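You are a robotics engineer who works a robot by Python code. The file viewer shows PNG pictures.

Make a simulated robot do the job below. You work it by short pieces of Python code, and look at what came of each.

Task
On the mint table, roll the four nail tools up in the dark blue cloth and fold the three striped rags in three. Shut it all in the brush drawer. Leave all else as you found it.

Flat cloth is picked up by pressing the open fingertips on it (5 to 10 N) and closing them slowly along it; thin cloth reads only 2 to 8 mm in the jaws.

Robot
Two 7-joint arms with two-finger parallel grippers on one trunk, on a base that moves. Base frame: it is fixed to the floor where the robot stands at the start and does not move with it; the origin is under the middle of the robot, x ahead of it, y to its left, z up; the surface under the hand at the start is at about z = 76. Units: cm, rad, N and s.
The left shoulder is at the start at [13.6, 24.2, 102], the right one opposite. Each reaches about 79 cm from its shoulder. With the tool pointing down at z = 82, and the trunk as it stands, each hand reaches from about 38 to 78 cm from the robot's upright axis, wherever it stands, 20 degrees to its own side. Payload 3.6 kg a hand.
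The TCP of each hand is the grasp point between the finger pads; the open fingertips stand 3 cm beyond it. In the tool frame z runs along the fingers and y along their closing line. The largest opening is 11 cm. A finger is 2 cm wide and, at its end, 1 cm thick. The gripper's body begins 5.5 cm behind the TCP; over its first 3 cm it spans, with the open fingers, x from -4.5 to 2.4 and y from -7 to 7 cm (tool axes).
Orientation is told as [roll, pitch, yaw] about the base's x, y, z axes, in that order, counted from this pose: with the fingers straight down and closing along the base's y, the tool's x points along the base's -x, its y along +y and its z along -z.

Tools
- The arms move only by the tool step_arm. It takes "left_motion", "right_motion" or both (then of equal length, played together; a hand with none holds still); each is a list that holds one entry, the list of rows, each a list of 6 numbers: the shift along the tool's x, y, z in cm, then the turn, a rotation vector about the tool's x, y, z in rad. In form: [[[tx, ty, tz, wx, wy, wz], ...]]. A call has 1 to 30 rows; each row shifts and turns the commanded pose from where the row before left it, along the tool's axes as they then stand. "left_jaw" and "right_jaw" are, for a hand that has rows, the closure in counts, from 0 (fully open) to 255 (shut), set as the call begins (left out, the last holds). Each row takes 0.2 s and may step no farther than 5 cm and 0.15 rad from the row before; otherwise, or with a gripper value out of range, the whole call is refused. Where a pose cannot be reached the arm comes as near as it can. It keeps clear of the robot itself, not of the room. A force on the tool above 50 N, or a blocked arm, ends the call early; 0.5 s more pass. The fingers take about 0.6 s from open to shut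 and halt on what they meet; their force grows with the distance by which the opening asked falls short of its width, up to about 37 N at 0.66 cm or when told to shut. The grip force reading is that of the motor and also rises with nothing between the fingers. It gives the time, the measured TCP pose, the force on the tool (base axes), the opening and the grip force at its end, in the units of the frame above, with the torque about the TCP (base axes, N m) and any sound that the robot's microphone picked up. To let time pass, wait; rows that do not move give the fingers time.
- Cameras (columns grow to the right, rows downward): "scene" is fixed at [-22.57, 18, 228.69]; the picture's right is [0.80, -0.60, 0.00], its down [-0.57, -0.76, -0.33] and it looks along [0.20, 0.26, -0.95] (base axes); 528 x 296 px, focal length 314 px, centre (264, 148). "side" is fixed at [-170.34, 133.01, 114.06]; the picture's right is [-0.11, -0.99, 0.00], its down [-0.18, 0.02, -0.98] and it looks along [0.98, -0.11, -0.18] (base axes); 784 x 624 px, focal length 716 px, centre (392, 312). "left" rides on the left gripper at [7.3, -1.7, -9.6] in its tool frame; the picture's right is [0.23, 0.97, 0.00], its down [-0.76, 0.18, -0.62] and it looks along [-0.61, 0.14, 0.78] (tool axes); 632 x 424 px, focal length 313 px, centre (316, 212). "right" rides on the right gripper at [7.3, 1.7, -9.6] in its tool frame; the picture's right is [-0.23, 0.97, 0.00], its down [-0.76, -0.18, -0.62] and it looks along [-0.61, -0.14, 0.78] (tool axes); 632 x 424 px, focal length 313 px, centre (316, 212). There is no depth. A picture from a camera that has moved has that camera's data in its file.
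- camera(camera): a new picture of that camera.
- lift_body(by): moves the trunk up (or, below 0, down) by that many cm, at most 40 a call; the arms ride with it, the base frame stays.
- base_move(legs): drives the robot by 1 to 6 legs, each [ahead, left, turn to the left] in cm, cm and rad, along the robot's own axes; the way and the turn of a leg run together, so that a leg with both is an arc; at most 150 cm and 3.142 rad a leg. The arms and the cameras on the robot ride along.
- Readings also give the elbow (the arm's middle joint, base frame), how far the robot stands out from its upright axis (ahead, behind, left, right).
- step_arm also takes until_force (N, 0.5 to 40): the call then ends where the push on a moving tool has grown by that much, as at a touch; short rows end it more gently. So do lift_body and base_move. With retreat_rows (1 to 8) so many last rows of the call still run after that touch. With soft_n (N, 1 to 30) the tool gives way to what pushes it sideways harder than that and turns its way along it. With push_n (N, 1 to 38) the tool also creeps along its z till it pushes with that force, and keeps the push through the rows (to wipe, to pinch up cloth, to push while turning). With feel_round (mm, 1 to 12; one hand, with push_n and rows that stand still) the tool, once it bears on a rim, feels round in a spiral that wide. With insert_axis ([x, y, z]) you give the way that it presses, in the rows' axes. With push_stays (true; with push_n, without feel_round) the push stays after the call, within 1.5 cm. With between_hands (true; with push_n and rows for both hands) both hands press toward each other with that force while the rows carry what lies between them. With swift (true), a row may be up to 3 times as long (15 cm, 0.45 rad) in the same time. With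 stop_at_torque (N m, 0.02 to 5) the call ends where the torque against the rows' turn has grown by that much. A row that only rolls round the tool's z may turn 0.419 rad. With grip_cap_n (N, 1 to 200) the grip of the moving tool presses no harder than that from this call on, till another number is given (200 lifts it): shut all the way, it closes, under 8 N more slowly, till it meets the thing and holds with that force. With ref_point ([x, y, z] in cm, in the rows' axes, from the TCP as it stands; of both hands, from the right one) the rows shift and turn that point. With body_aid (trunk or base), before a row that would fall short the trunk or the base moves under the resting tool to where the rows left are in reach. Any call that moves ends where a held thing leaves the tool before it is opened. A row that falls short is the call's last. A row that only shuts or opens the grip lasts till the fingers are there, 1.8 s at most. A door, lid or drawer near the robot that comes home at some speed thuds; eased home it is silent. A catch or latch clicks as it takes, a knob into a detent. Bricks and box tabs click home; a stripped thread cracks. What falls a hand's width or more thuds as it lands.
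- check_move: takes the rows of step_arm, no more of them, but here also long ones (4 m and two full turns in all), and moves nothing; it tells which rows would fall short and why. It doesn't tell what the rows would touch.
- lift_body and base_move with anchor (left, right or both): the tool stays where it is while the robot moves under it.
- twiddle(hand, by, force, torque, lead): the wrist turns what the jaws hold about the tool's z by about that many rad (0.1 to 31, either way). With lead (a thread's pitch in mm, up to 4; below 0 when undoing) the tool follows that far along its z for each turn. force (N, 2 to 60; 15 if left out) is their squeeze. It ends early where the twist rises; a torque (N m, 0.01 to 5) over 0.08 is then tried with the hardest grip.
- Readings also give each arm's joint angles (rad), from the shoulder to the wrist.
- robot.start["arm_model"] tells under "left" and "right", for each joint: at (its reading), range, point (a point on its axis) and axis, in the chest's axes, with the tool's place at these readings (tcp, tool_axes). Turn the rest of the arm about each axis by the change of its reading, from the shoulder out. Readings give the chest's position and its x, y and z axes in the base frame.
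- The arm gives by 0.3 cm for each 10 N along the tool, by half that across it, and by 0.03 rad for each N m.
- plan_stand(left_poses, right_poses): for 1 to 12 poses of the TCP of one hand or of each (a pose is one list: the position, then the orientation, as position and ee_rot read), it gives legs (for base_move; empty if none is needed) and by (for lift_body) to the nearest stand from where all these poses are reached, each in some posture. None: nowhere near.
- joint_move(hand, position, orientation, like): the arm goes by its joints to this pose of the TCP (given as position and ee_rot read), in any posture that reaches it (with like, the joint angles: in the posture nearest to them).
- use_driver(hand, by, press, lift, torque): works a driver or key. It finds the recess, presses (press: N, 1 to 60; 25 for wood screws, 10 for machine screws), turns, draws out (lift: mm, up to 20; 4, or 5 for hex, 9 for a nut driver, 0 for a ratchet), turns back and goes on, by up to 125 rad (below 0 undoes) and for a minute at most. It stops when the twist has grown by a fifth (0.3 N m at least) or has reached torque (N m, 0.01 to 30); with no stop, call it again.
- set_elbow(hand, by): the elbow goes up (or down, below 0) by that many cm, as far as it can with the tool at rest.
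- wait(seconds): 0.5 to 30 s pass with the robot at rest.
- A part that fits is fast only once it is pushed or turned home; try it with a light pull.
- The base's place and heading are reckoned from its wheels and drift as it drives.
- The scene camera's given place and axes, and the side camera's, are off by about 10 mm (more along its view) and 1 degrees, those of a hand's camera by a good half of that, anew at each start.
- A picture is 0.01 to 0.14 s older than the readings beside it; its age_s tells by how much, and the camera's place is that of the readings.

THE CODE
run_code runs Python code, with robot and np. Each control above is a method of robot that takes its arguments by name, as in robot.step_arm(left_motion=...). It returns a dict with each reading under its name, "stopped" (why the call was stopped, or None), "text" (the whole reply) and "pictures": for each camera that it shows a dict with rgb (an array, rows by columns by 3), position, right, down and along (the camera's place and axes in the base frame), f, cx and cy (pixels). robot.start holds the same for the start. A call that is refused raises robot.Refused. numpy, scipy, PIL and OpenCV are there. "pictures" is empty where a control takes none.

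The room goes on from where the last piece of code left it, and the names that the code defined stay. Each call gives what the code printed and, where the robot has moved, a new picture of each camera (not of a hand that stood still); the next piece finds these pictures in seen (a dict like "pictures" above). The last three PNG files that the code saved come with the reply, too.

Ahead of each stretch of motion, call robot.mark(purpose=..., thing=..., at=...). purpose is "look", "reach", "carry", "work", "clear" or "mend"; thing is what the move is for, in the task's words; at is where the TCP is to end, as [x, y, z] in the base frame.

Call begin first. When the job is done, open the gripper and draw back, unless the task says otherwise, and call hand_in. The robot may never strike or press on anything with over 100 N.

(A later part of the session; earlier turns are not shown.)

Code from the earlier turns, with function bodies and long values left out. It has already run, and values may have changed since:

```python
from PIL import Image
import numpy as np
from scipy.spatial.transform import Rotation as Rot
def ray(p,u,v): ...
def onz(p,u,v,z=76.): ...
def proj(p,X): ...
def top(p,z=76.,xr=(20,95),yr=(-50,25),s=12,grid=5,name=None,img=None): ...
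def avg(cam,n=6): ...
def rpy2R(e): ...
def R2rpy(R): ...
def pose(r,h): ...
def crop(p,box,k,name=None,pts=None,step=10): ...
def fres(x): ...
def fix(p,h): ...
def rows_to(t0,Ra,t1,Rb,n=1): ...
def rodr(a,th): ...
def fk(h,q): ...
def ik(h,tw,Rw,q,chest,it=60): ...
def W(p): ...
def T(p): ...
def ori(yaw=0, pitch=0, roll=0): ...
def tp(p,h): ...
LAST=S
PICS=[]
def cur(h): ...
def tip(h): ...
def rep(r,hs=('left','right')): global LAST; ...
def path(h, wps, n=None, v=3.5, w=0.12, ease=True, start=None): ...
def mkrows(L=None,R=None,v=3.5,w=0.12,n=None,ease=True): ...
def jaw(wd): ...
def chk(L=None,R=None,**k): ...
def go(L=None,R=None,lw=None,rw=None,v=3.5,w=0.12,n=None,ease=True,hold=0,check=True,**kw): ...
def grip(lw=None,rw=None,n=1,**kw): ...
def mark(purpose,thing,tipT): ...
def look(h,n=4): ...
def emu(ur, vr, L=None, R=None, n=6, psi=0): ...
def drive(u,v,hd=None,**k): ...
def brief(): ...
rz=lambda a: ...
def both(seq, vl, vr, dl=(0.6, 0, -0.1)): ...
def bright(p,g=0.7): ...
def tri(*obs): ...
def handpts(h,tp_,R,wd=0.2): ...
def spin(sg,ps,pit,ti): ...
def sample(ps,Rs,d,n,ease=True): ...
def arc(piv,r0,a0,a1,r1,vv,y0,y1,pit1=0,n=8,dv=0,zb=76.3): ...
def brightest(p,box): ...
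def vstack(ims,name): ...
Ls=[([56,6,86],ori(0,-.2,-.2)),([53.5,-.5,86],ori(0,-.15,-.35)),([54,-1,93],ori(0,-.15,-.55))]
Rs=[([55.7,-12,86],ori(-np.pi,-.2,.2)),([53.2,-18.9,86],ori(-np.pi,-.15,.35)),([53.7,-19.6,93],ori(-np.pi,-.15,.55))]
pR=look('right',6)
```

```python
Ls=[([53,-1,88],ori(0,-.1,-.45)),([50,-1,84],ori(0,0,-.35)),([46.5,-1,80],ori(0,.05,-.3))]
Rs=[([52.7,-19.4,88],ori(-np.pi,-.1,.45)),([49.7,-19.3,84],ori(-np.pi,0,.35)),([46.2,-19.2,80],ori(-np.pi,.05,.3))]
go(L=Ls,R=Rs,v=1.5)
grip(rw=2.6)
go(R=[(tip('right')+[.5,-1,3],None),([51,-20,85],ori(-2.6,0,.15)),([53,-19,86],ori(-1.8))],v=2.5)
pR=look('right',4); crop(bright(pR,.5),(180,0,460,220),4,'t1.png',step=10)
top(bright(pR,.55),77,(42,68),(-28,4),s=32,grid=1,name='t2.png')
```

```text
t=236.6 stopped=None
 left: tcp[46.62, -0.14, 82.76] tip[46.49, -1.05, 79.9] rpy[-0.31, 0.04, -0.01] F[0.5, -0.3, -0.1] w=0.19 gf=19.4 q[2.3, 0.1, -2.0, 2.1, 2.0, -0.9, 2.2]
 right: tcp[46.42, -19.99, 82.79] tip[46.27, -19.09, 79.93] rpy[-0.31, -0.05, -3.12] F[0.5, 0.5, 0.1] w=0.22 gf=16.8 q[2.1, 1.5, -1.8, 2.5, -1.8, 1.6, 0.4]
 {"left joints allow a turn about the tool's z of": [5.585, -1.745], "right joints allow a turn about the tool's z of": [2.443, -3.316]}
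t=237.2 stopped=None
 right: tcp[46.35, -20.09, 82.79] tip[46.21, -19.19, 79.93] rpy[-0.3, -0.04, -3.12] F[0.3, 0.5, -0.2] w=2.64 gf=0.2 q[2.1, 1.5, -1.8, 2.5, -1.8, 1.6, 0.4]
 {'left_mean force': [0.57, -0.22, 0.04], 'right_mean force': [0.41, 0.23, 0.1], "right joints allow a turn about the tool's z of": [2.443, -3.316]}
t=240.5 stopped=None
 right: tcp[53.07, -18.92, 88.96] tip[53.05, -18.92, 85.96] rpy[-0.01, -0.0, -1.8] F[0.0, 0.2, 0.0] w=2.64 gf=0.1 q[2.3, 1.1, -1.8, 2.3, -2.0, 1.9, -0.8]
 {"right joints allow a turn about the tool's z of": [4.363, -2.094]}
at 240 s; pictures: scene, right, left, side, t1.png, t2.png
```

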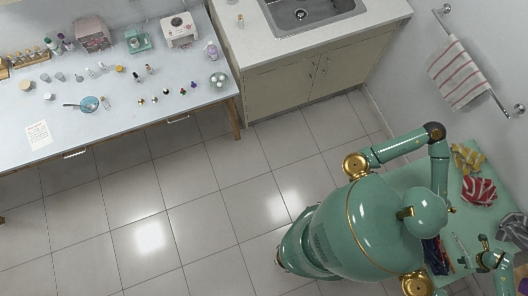

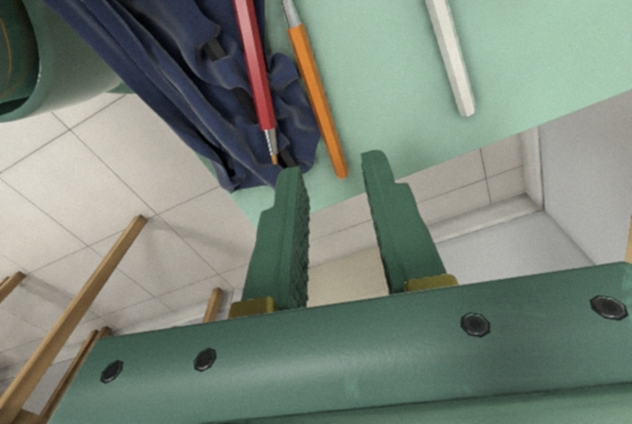

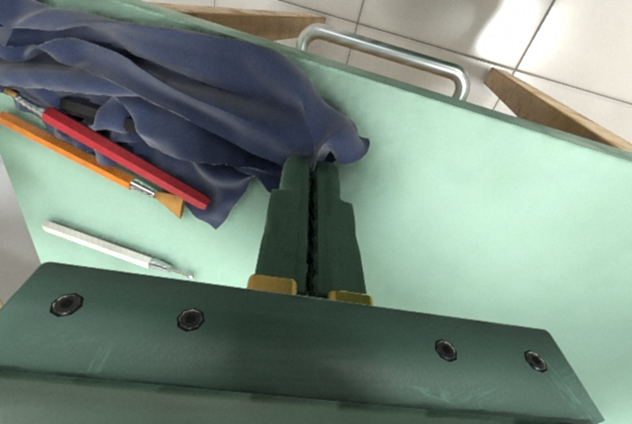

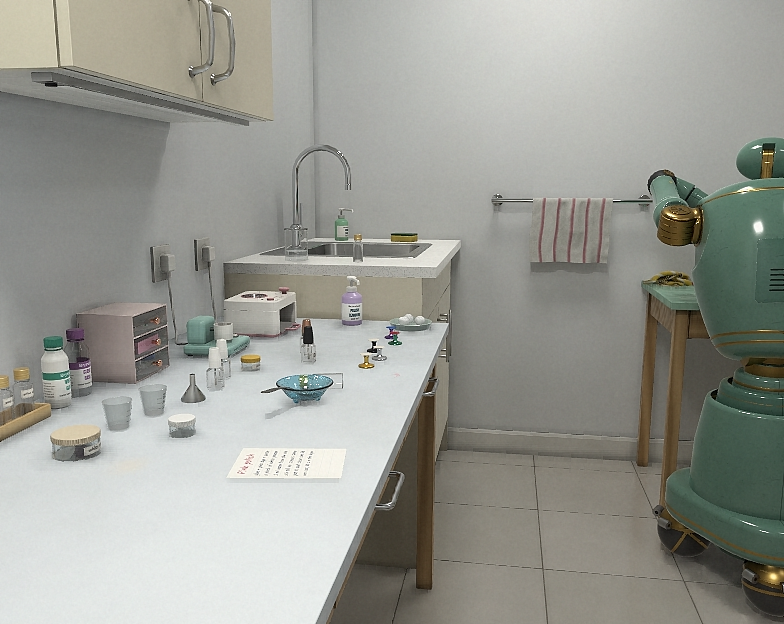

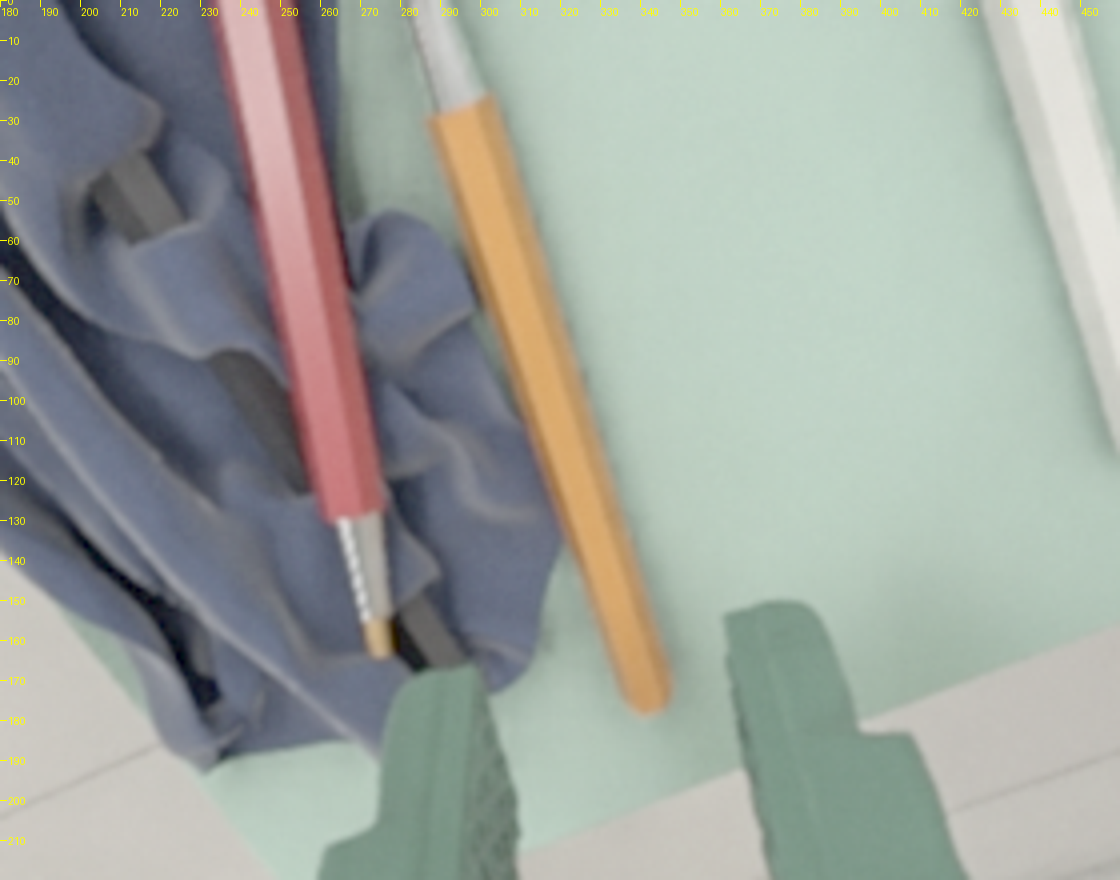

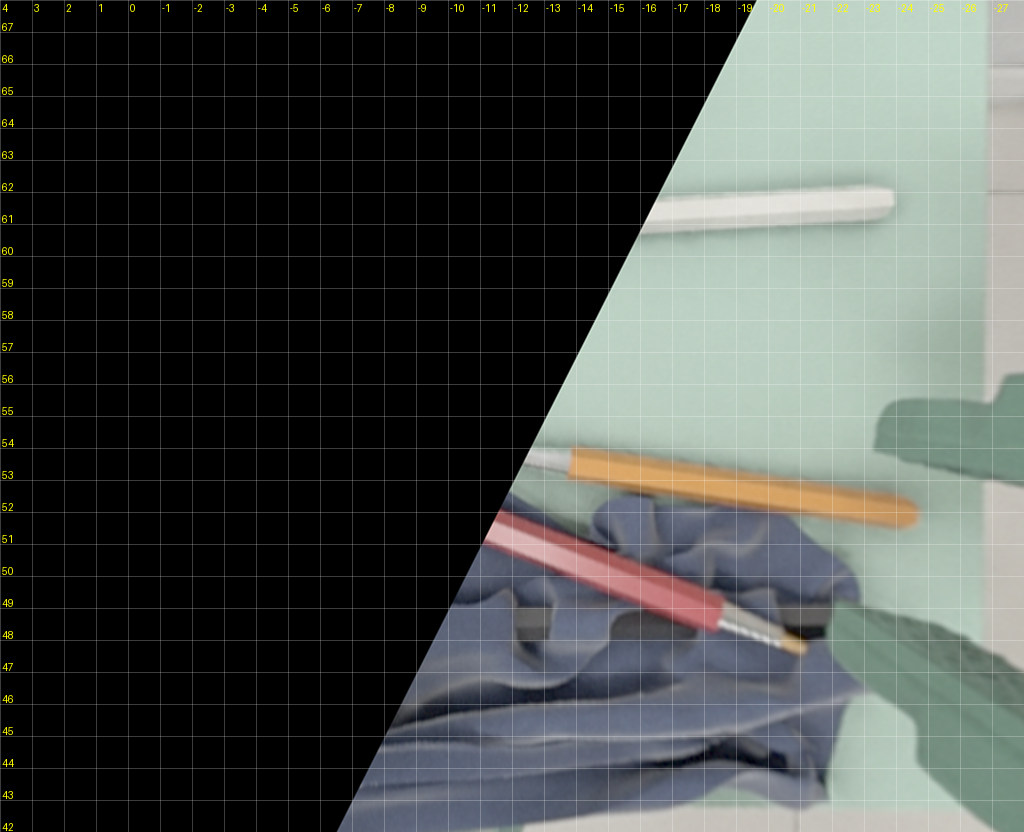

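```python
pR1=pR; pL=look('left',2)
print('junction',tri((pR,267,129),(pL,45,114)))
mark('mend','red nail brush',[51.3,-11.6,76.8])
def orit(yaw,t):   # yaw, then lean about the closing line; t>0: wrist goes away from the camera side
    return ori(yaw)@Rot.from_euler('y',t).as_matrix()
Rr=orit(-1.93,.3); print(Rr[:,2].round(2))
go(R=[([51.6,-12.5,82],Rr),([51.35,-11.6,79.3],Rr)],rw=2.0,v=2)
pR=look('right',4); top(bright(pR,.55),77.2,(42,60),(-26,-2),s=44,grid=1,name='t2.png')
```

```text
junction (array([ 49.24, -17.93,  78.82]), [0.06, 0.06])
[ 0.1   0.28 -0.96]
t=242.3 stopped=None
 right: tcp[51.12, -12.53, 82.12] tip[51.42, -11.71, 79.25] rpy[-0.0, 0.3, -1.93] F[0.2, 0.5, 0.1] w=2.14 gf=0.0 q[2.0, 1.2, -1.8, 2.5, -2.0, 1.4, -0.3]
 {"right joints allow a turn about the tool's z of": [3.491, -2.793]}
at 242 s; pictures: scene, right, side, t2.png
```

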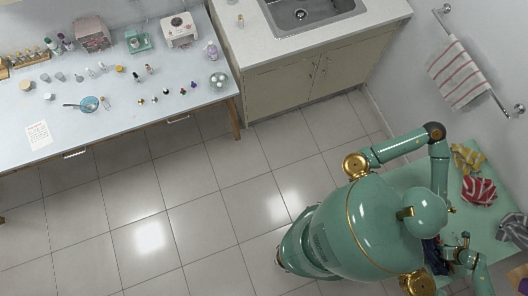

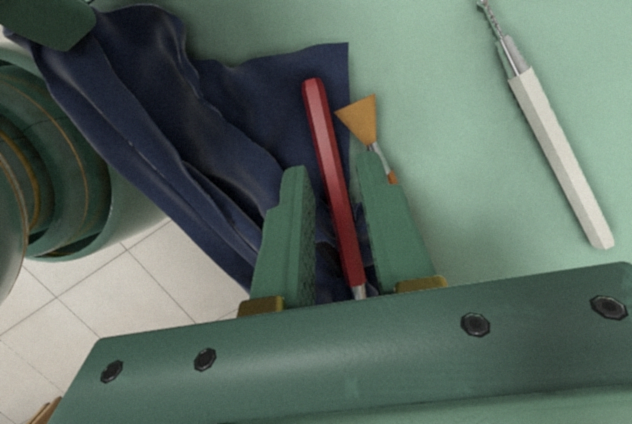

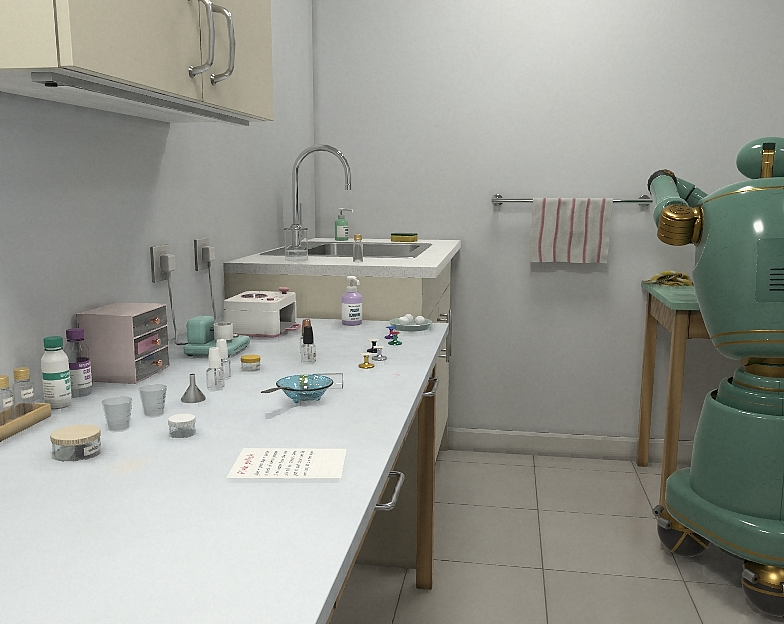

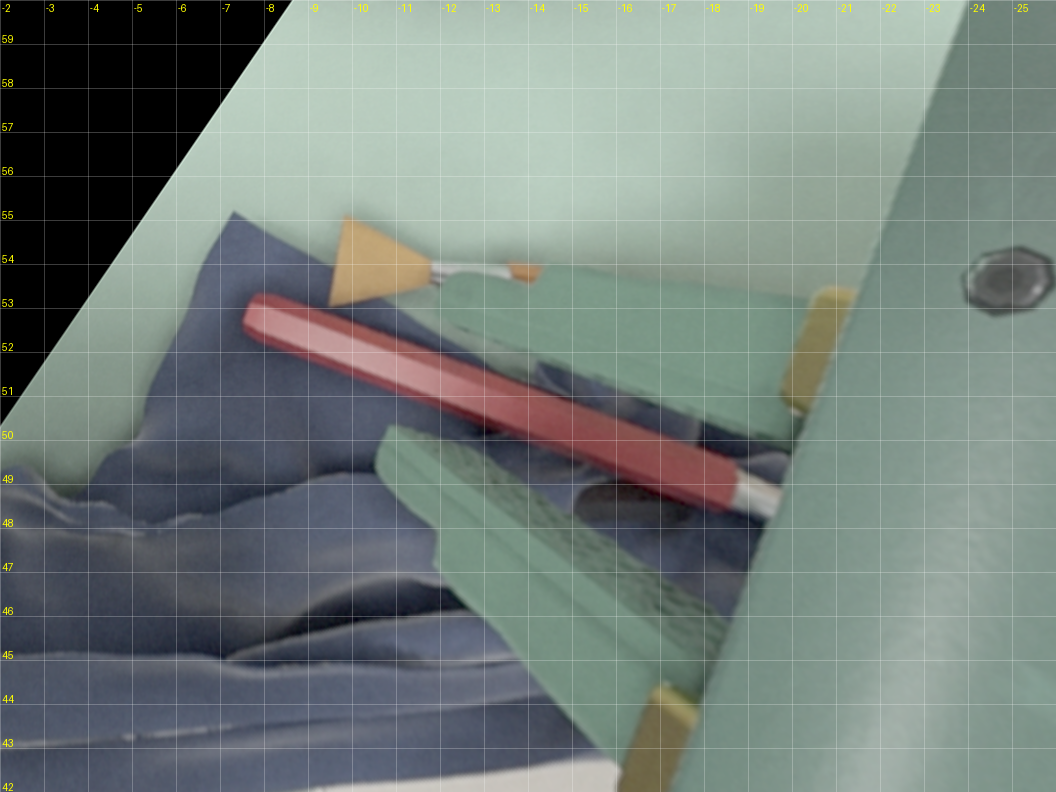

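```python
go(R=[([51.55,-11.3,77.05],None)],v=.8,ease=False,until_force=3)
grip(rw=0,grip_cap_n=14)
assert LAST['right_grip_width']>.7
Rg=cur('right')[1]; Rp=Rot.from_euler('x',.14).as_matrix()@rz(.36)@Rg
go(R=[([52.2,-9.5,77.8],None),([53.5,-8.3,79.5],None),([60,-11,81.5],rz(.2)@Rg),([65.5,-12,79.5],Rp)],v=2)
pR=look('right',2); top(bright(pR,.6),77,(42,72),(-28,0),s=30,grid=1,name='t2.png')
```

```text
t=244.2 stopped=stopped in row 3 (right hand): the force on the tool changed by as much as was asked; the commanded pose now lies on the row's line, as far along as the tool got
 right: tcp[51.26, -12.07, 80.08] tip[51.56, -11.25, 77.21] rpy[-0.0, 0.3, -1.93] F[0.3, -0.0, 1.0] w=2.14 gf=0.0 q[2.0, 1.1, -1.8, 2.4, -2.1, 1.4, -0.3]
 {"right joints allow a turn about the tool's z of": [4.014, -2.793], 'stopped in row 3 (right hand)': "the force on the tool changed by as much as was asked; the commanded pose now lies on the row's line, as far along as the tool got"}
t=245.3 stopped=None
 right: tcp[51.22, -12.08, 80.01] tip[51.53, -11.26, 77.14] rpy[0.0, 0.3, -1.93] F[0.5, 0.2, 0.4] w=0.99 gf=18.4 q[2.0, 1.1, -1.8, 2.4, -2.1, 1.4, -0.3]
 {'left_mean force': [0.71, -0.53, 0.12], 'right_mean force': [0.42, 0.16, 0.41], "right joints allow a turn about the tool's z of": [4.014, -2.793]}
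t=247.9 stopped=None
 right: tcp[65.52, -13.32, 82.23] tip[65.53, -12.03, 79.52] rpy[0.0, 0.44, -1.57] F[0.5, 0.5, 0.0] w=0.99 gf=18.5 q[1.9, 1.0, -1.7, 1.8, -1.7, 1.4, -1.2]
 {"right joints allow a turn about the tool's z of": [4.189, -1.745]}
at 248 s; pictures: scene, right, side, t2.png
```

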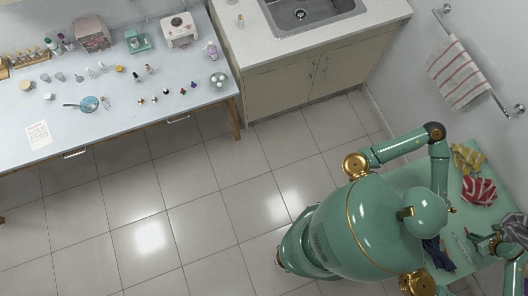

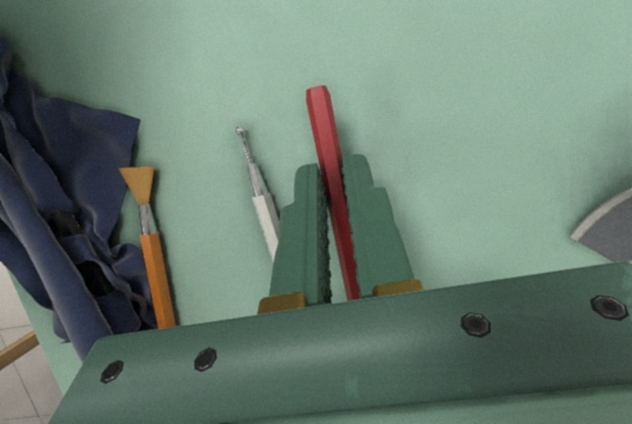

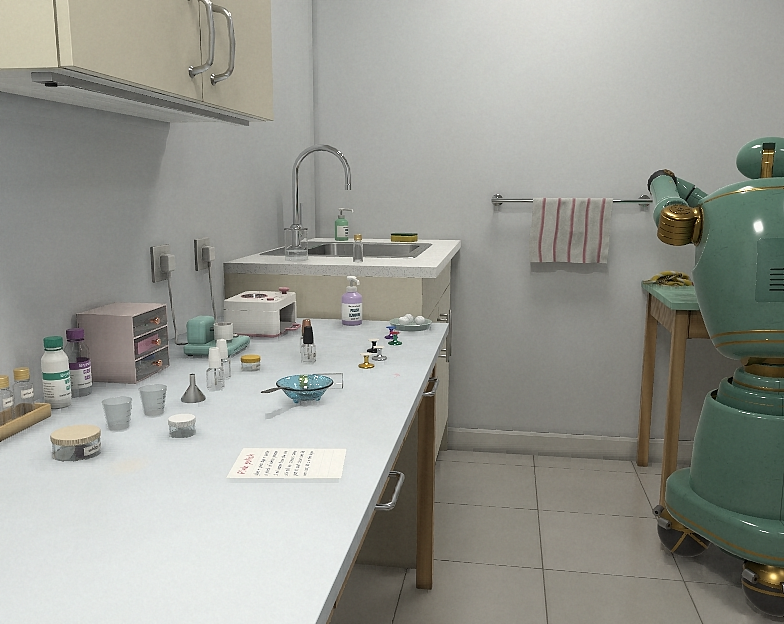

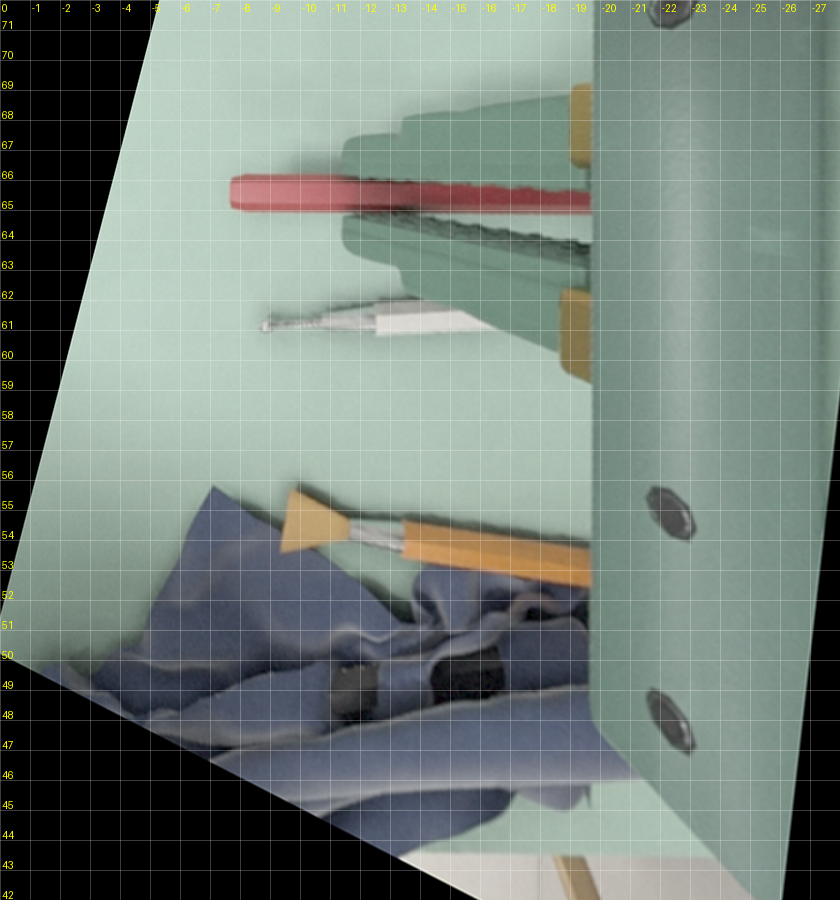

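```python
print(tip('left'), tip('right'))
pr=look('right',3); pl=look('left',3)
from PIL import Image
Image.fromarray(pr['rgb']).save('r.png'); Image.fromarray(pl['rgb']).save('l.png')
```

```text
[46.54159522 -1.06206025 79.95291004] [ 65.52842751 -12.03140536  79.51962455]
at 248 s; pictures: r.png, l.png
```

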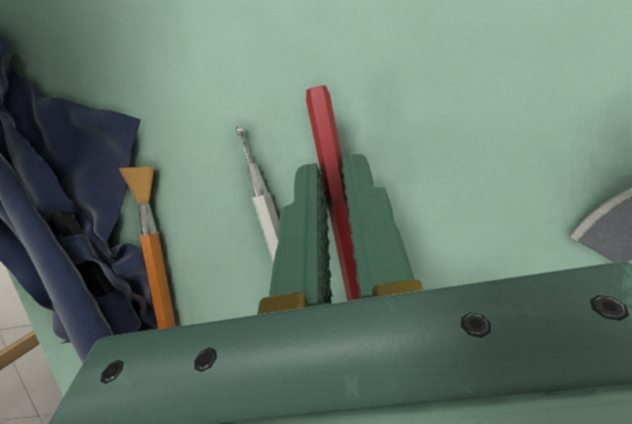

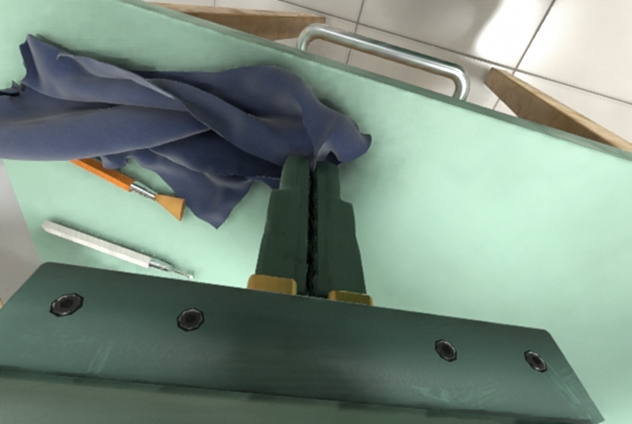

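```python
mark('mend','red nail tool',[65.5,-12,76.6])
r=go(R=[([65.5,-12.0,76.6],None)],v=2,until_force=4)
print(tip('right'))
r=grip(rw=3.0,n=2)
pr=look('right',3)
Image.fromarray(pr['rgb']).save('r.png')
```

```text
t=249.3 stopped=None
 right: tcp[65.44, -13.24, 79.46] tip[65.46, -11.96, 76.75] rpy[0.01, 0.44, -1.57] F[1.1, 1.4, 2.7] w=0.99 gf=17.9 q[1.9, 0.9, -1.7, 1.8, -1.6, 1.3, -1.2]
 {"right joints allow a turn about the tool's z of": [4.189, -1.745]}
[ 65.46351899 -11.95802654  76.74965708]
t=250.1 stopped=None
 right: tcp[65.58, -13.3, 79.45] tip[65.61, -12.01, 76.74] rpy[0.01, 0.44, -1.57] F[3.1, 0.2, 4.6] w=2.94 gf=0.1 q[1.9, 0.9, -1.7, 1.8, -1.6, 1.3, -1.2]
 {'left_mean force': [0.51, -0.38, 0.05], 'right_mean force': [2.58, -0.19, 4.11], "right joints allow a turn about the tool's z of": [4.189, -1.745]}
at 250 s; pictures: scene, right, side, r.png
```

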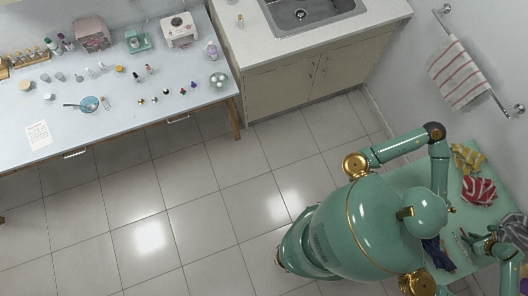

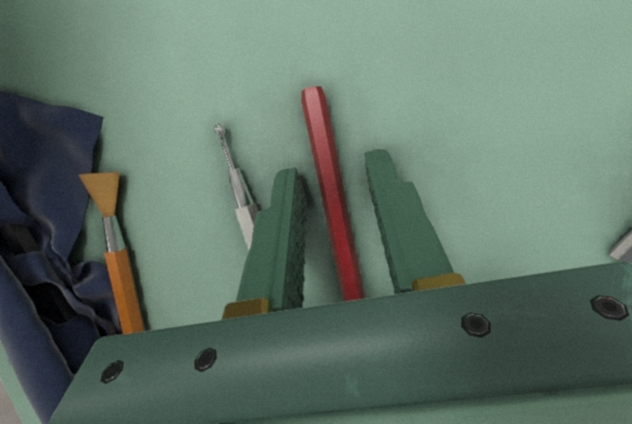

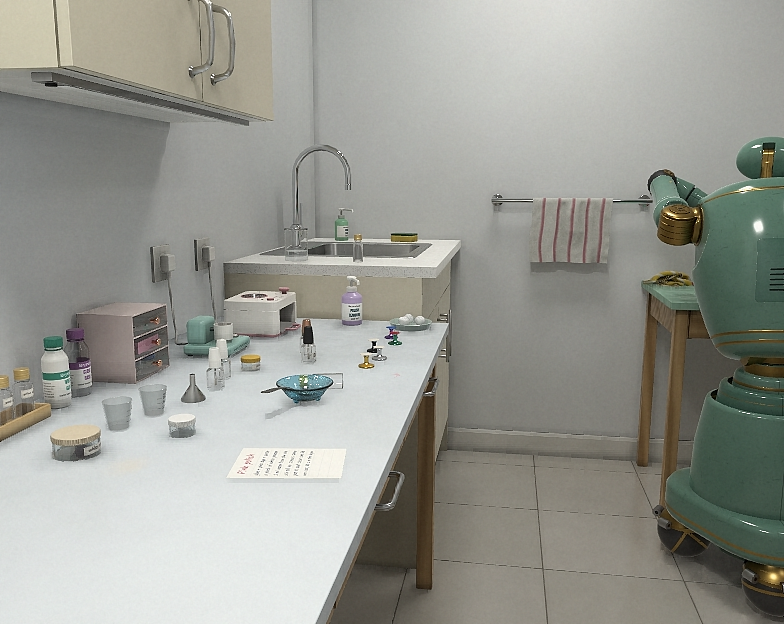

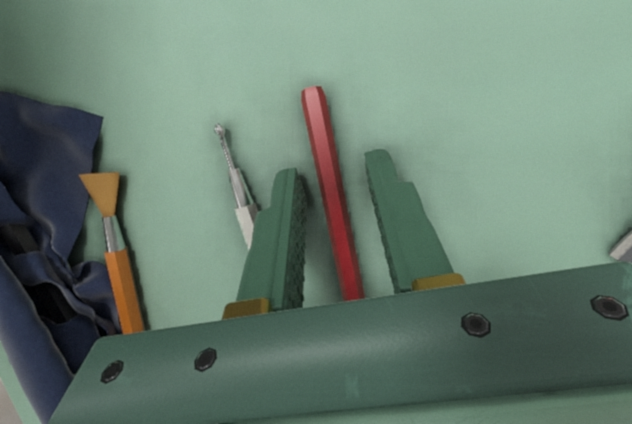

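```python
mark('mend','black nail tool',[48.9,-21,83])
Rb=orit(-np.pi/2,0.25)
print(Rb.round(2))
r=go(R=[([64.5,-13,82],None),([49,-21.5,83],Rb)],rw=3.0)
pr=look('right',4); pl=look('left',4)
Image.fromarray(pr['rgb']).save('r.png')
top(bright(pr,1.6) if False else pr,77,(40,62),(-28,-4),s=36,grid=2,name='t.png')
```

```text
[[-0.    1.   -0.  ]
 [ 0.97  0.    0.25]
 [ 0.25  0.   -0.97]]
t=252.1 stopped=None
 right: tcp[48.89, -22.22, 85.88] tip[48.89, -21.5, 82.97] rpy[-0.0, 0.24, -1.57] F[0.0, 0.0, 0.2] w=3.01 gf=0.0 q[2.1, 1.5, -1.7, 2.4, -1.9, 1.7, -1.2]
 {"right joints allow a turn about the tool's z of": [4.189, -1.745]}
at 252 s; pictures: scene, right, side, r.png, t.png
```

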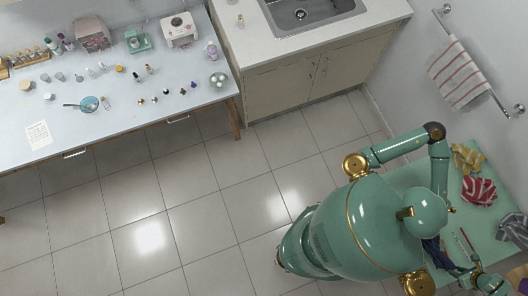

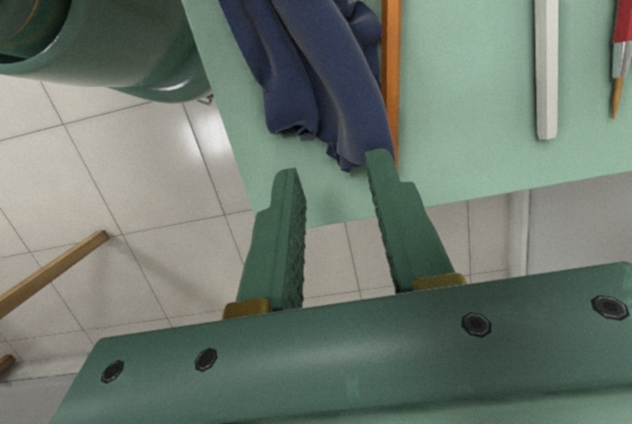

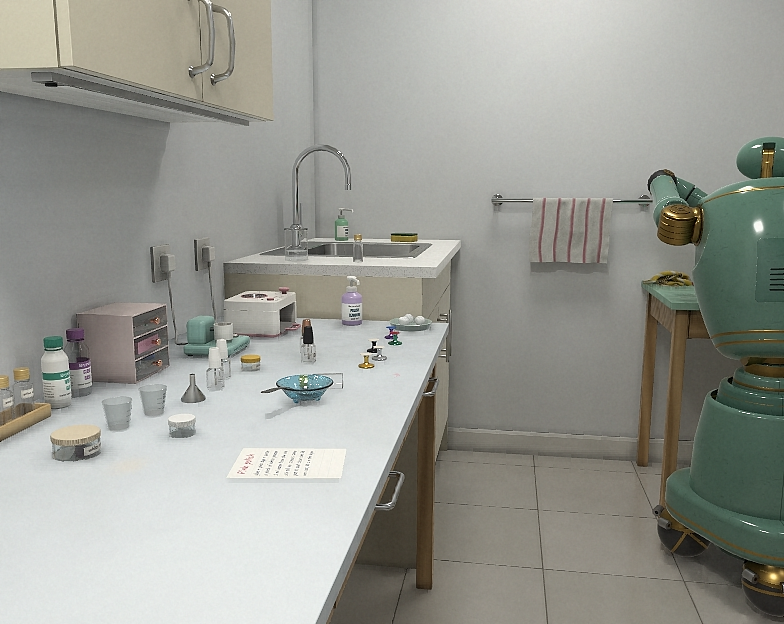

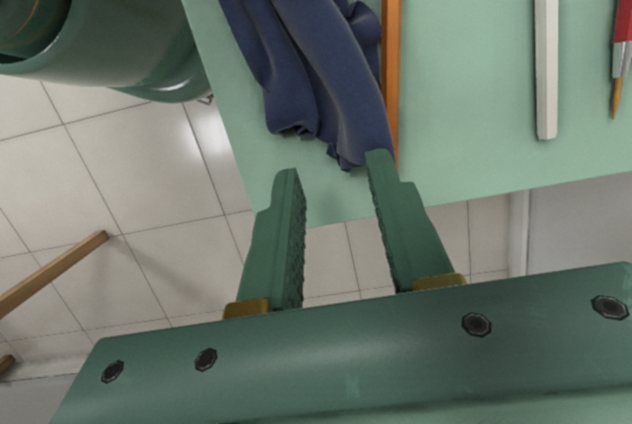

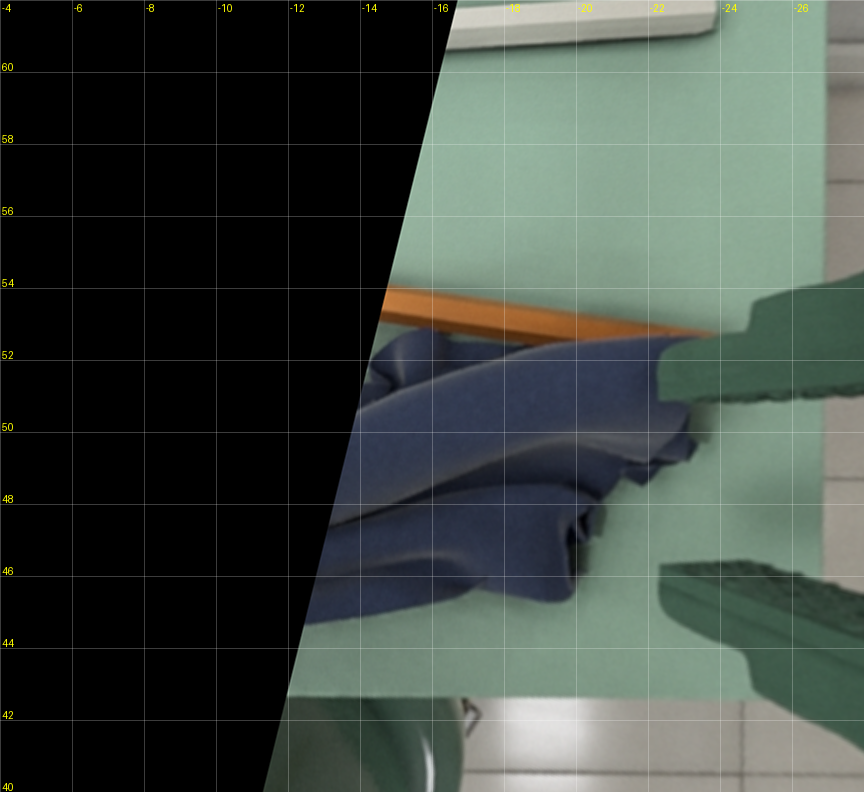

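```python
def gam(p,g=0.6):
    q=dict(p); q['rgb']=(255*(p['rgb']/255.)**g).astype(np.uint8); return q
crop(gam(pr),(200,0,420,200),4,'a.png')
crop(gam(pl),(0,20,380,240),3,'b.png',step=20)
top(gam(pl),77.5,(40,62),(-28,4),s=28,grid=2,name='t.png')
```

```text
at 252 s; pictures: a.png, b.png, t.png
```

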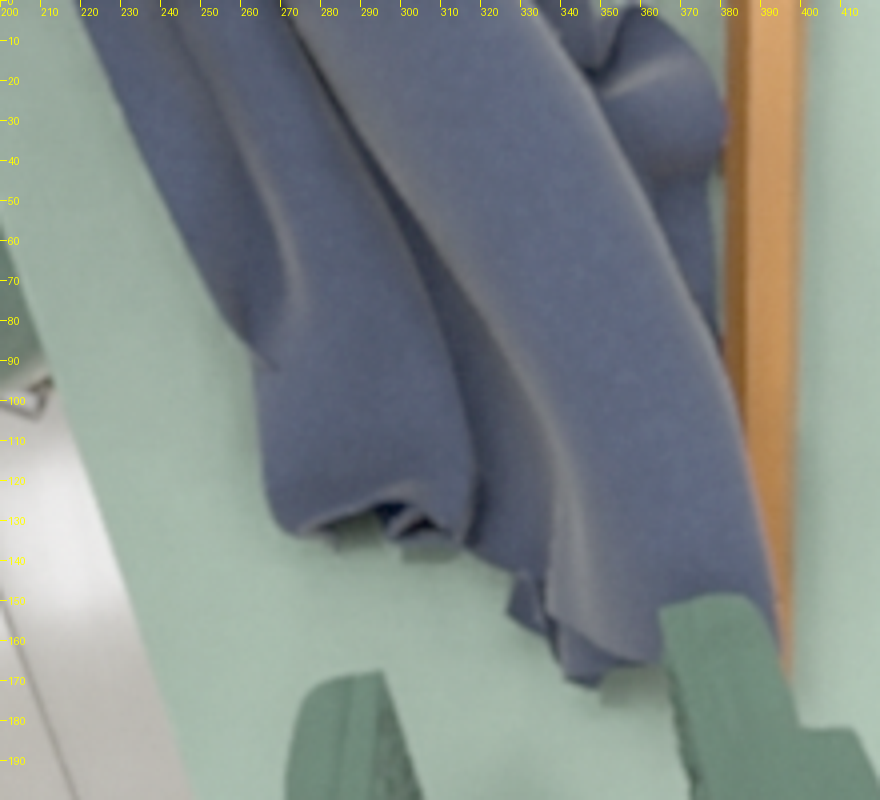

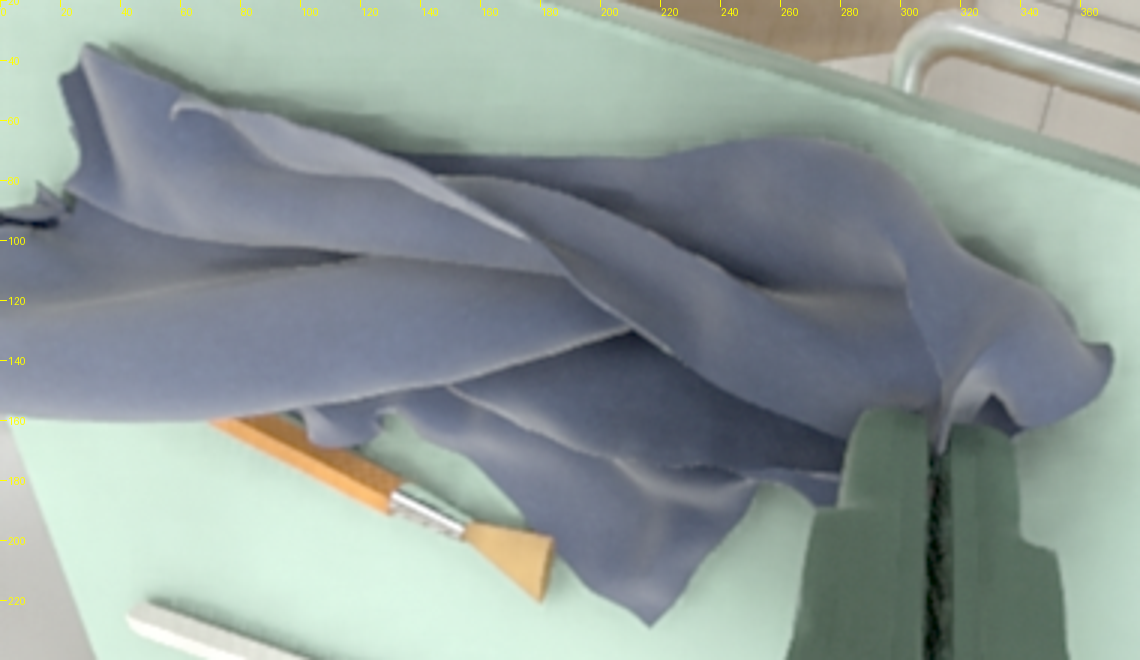

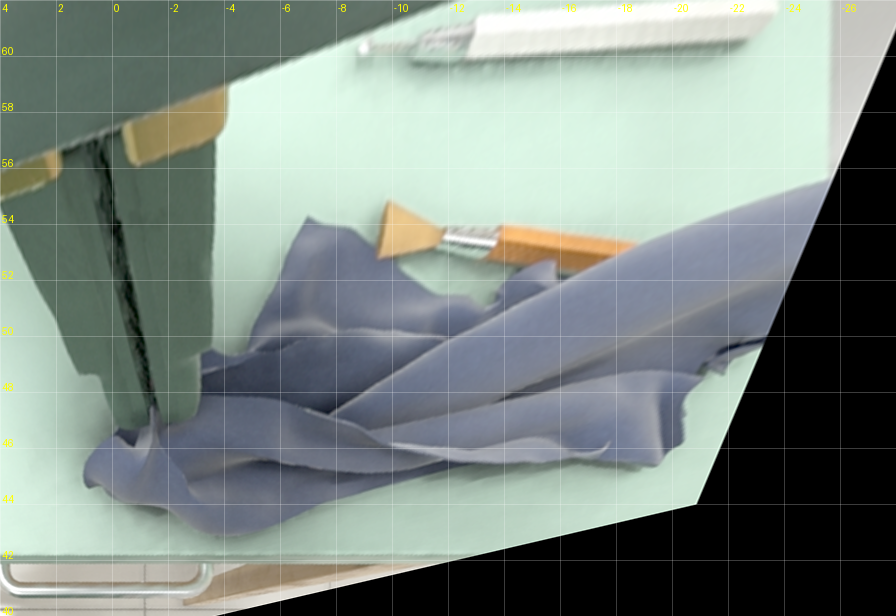

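```python
print([(h,p['position'].round(1)) for h,p in PICS[-8:]])
pa=PICS[-5][1]; pb=PICS[-3][1]
crop(gam(pa,0.5),(0,30,200,380),3,'a.png',step=20)
crop(gam(pb,0.5),(0,80,180,424),3,'b.png',step=20)
```

```text
[('left', array([39.4,  1.3, 92.6])), ('right', array([53.9, -8.6, 93.2])), ('right', array([ 66.6, -10.4,  93.9])), ('right', array([ 66.6, -10.4,  93.9])), ('left', array([39.4,  1.3, 92.6])), ('right', array([ 66.7, -10.4,  91.1])), ('right', array([ 50.1, -17.1,  96.7])), ('left', array([39.4,  1.3, 92.6]))]
at 252 s; pictures: a.png, b.png
```

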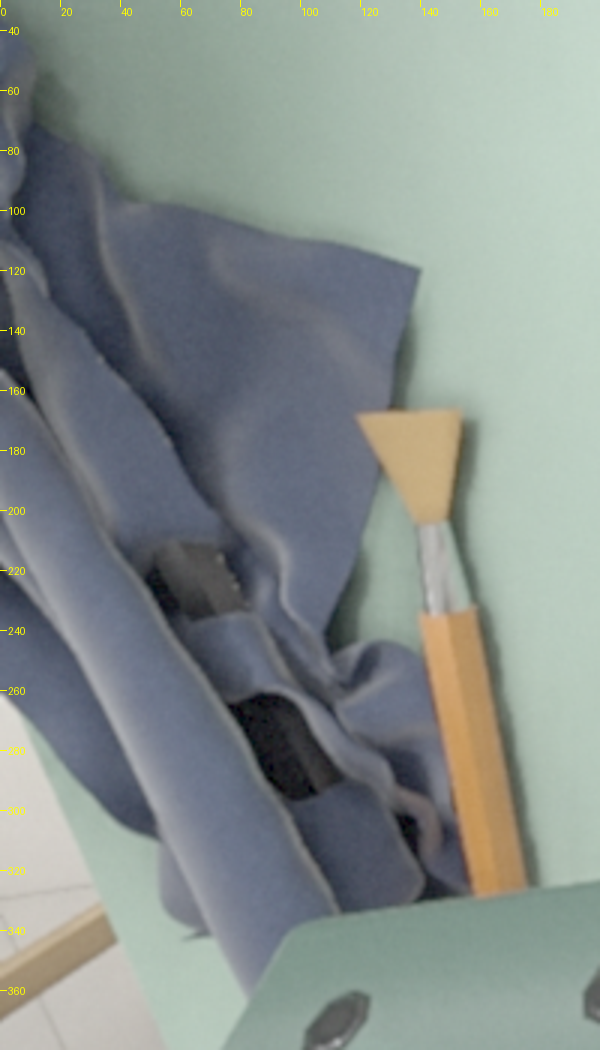

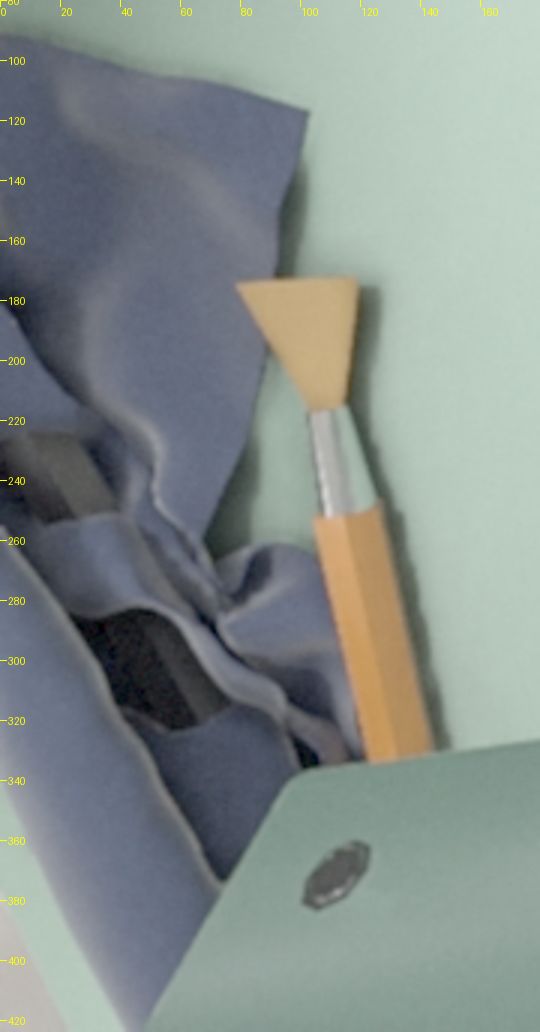

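```python
mark('mend','black nail tool',[48.8,-20.5,78.4])
r=go(R=[([55,-20.5,83],Rb),([56.5,-20,80.5],Rb),([55.5,-20,78.4],Rb),([48.8,-20.5,78.4],Rb)],rw=2.6,v=2.2)
pr=look('right',4); pl=look('left',4)
crop(gam(pr,0.5),(180,0,460,260),3,'a.png')
top(gam(pr,0.5),77,(42,56),(-27,-11),s=50,grid=1,name='t.png')
crop(gam(pl),(0,20,380,240),3,'b.png',step=20)
```

```text
t=254.5 stopped=None
 right: tcp[48.76, -21.18, 81.34] tip[48.75, -20.43, 78.44] rpy[-0.0, 0.25, -1.57] F[0.4, 0.1, 0.2] w=2.6 gf=0.0 q[2.0, 1.5, -1.8, 2.4, -1.9, 1.5, -1.1]
 {"right joints allow a turn about the tool's z of": [4.014, -1.745]}
at 255 s; pictures: scene, right, side, a.png, t.png, b.png
```

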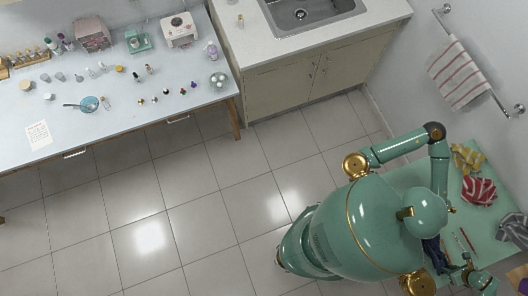

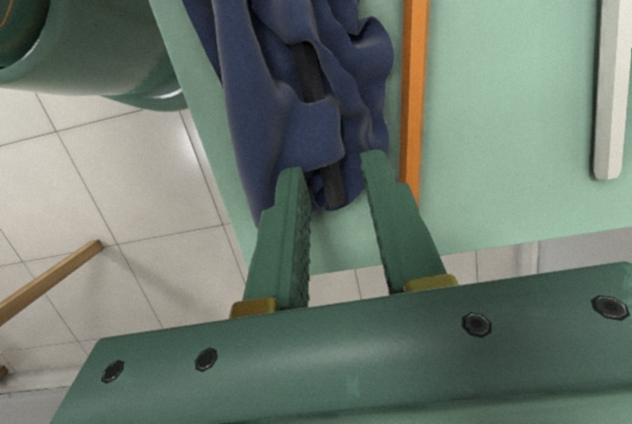

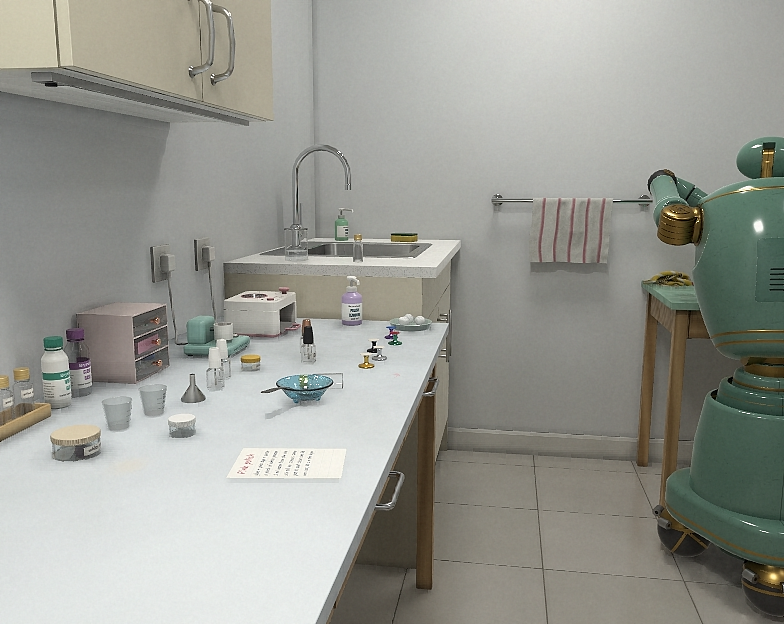

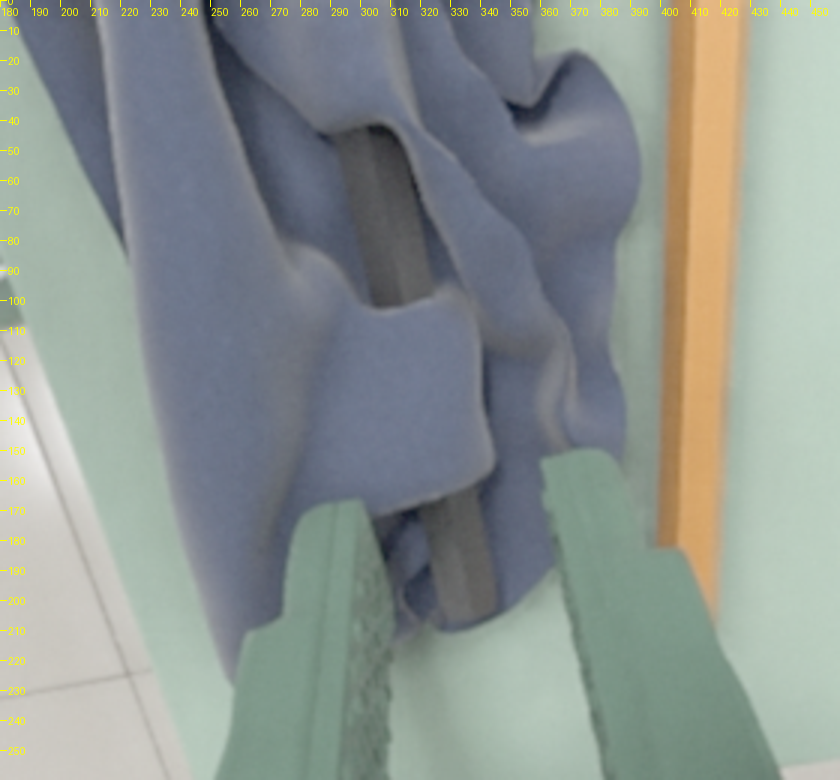

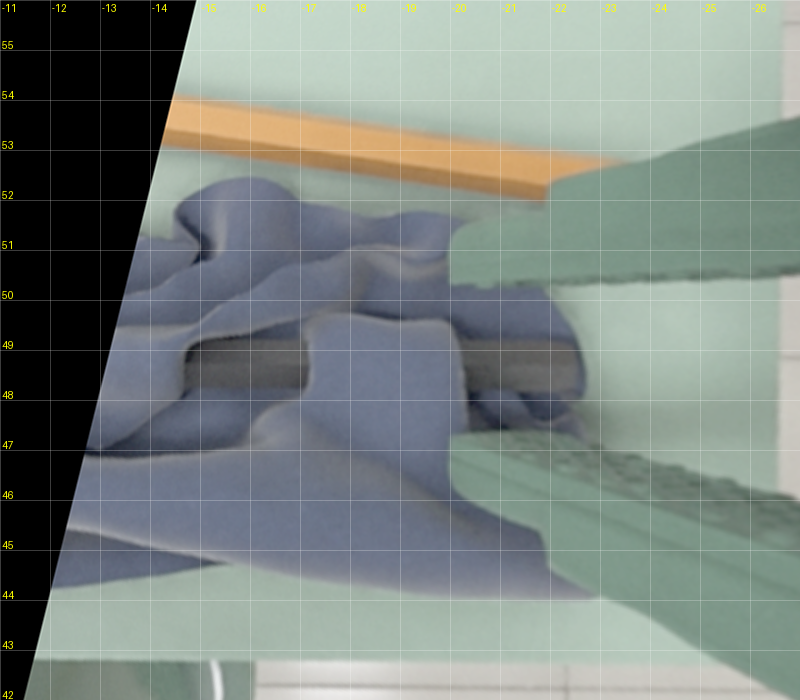

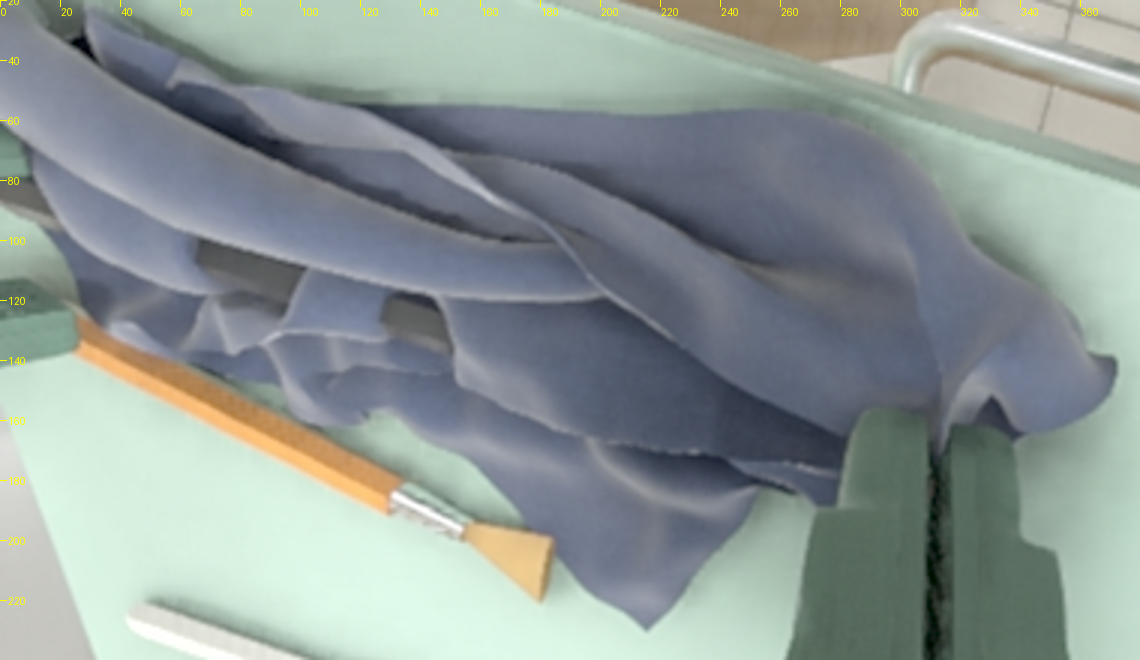

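```python
print(tri((pr,303,44),(pl,96,114)), tri((pr,314,101),(pl,66,106)))
r=go(R=[([48.7,-21.9,77.8],Rb),([48.7,-21.9,76.85],Rb)],rw=1.9,v=1.2,until_force=4)
pr=look('right',4)
crop(gam(pr,0.5),(220,60,420,260),4,'a.png')
```

```text
(array([ 48.67, -14.96,  78.01]), [0.19, 0.19]) (array([ 48.71, -17.11,  78.08]), [0.07, 0.07])
t=256.0 stopped=None
 right: tcp[48.73, -22.7, 79.71] tip[48.74, -21.96, 76.8] rpy[0.0, 0.25, -1.57] F[0.1, 0.2, 0.5] w=1.89 gf=0.0 q[2.0, 1.5, -1.8, 2.4, -2.0, 1.5, -1.2]
 {"right joints allow a turn about the tool's z of": [4.189, -1.745]}
at 256 s; pictures: scene, right, side, a.png
```

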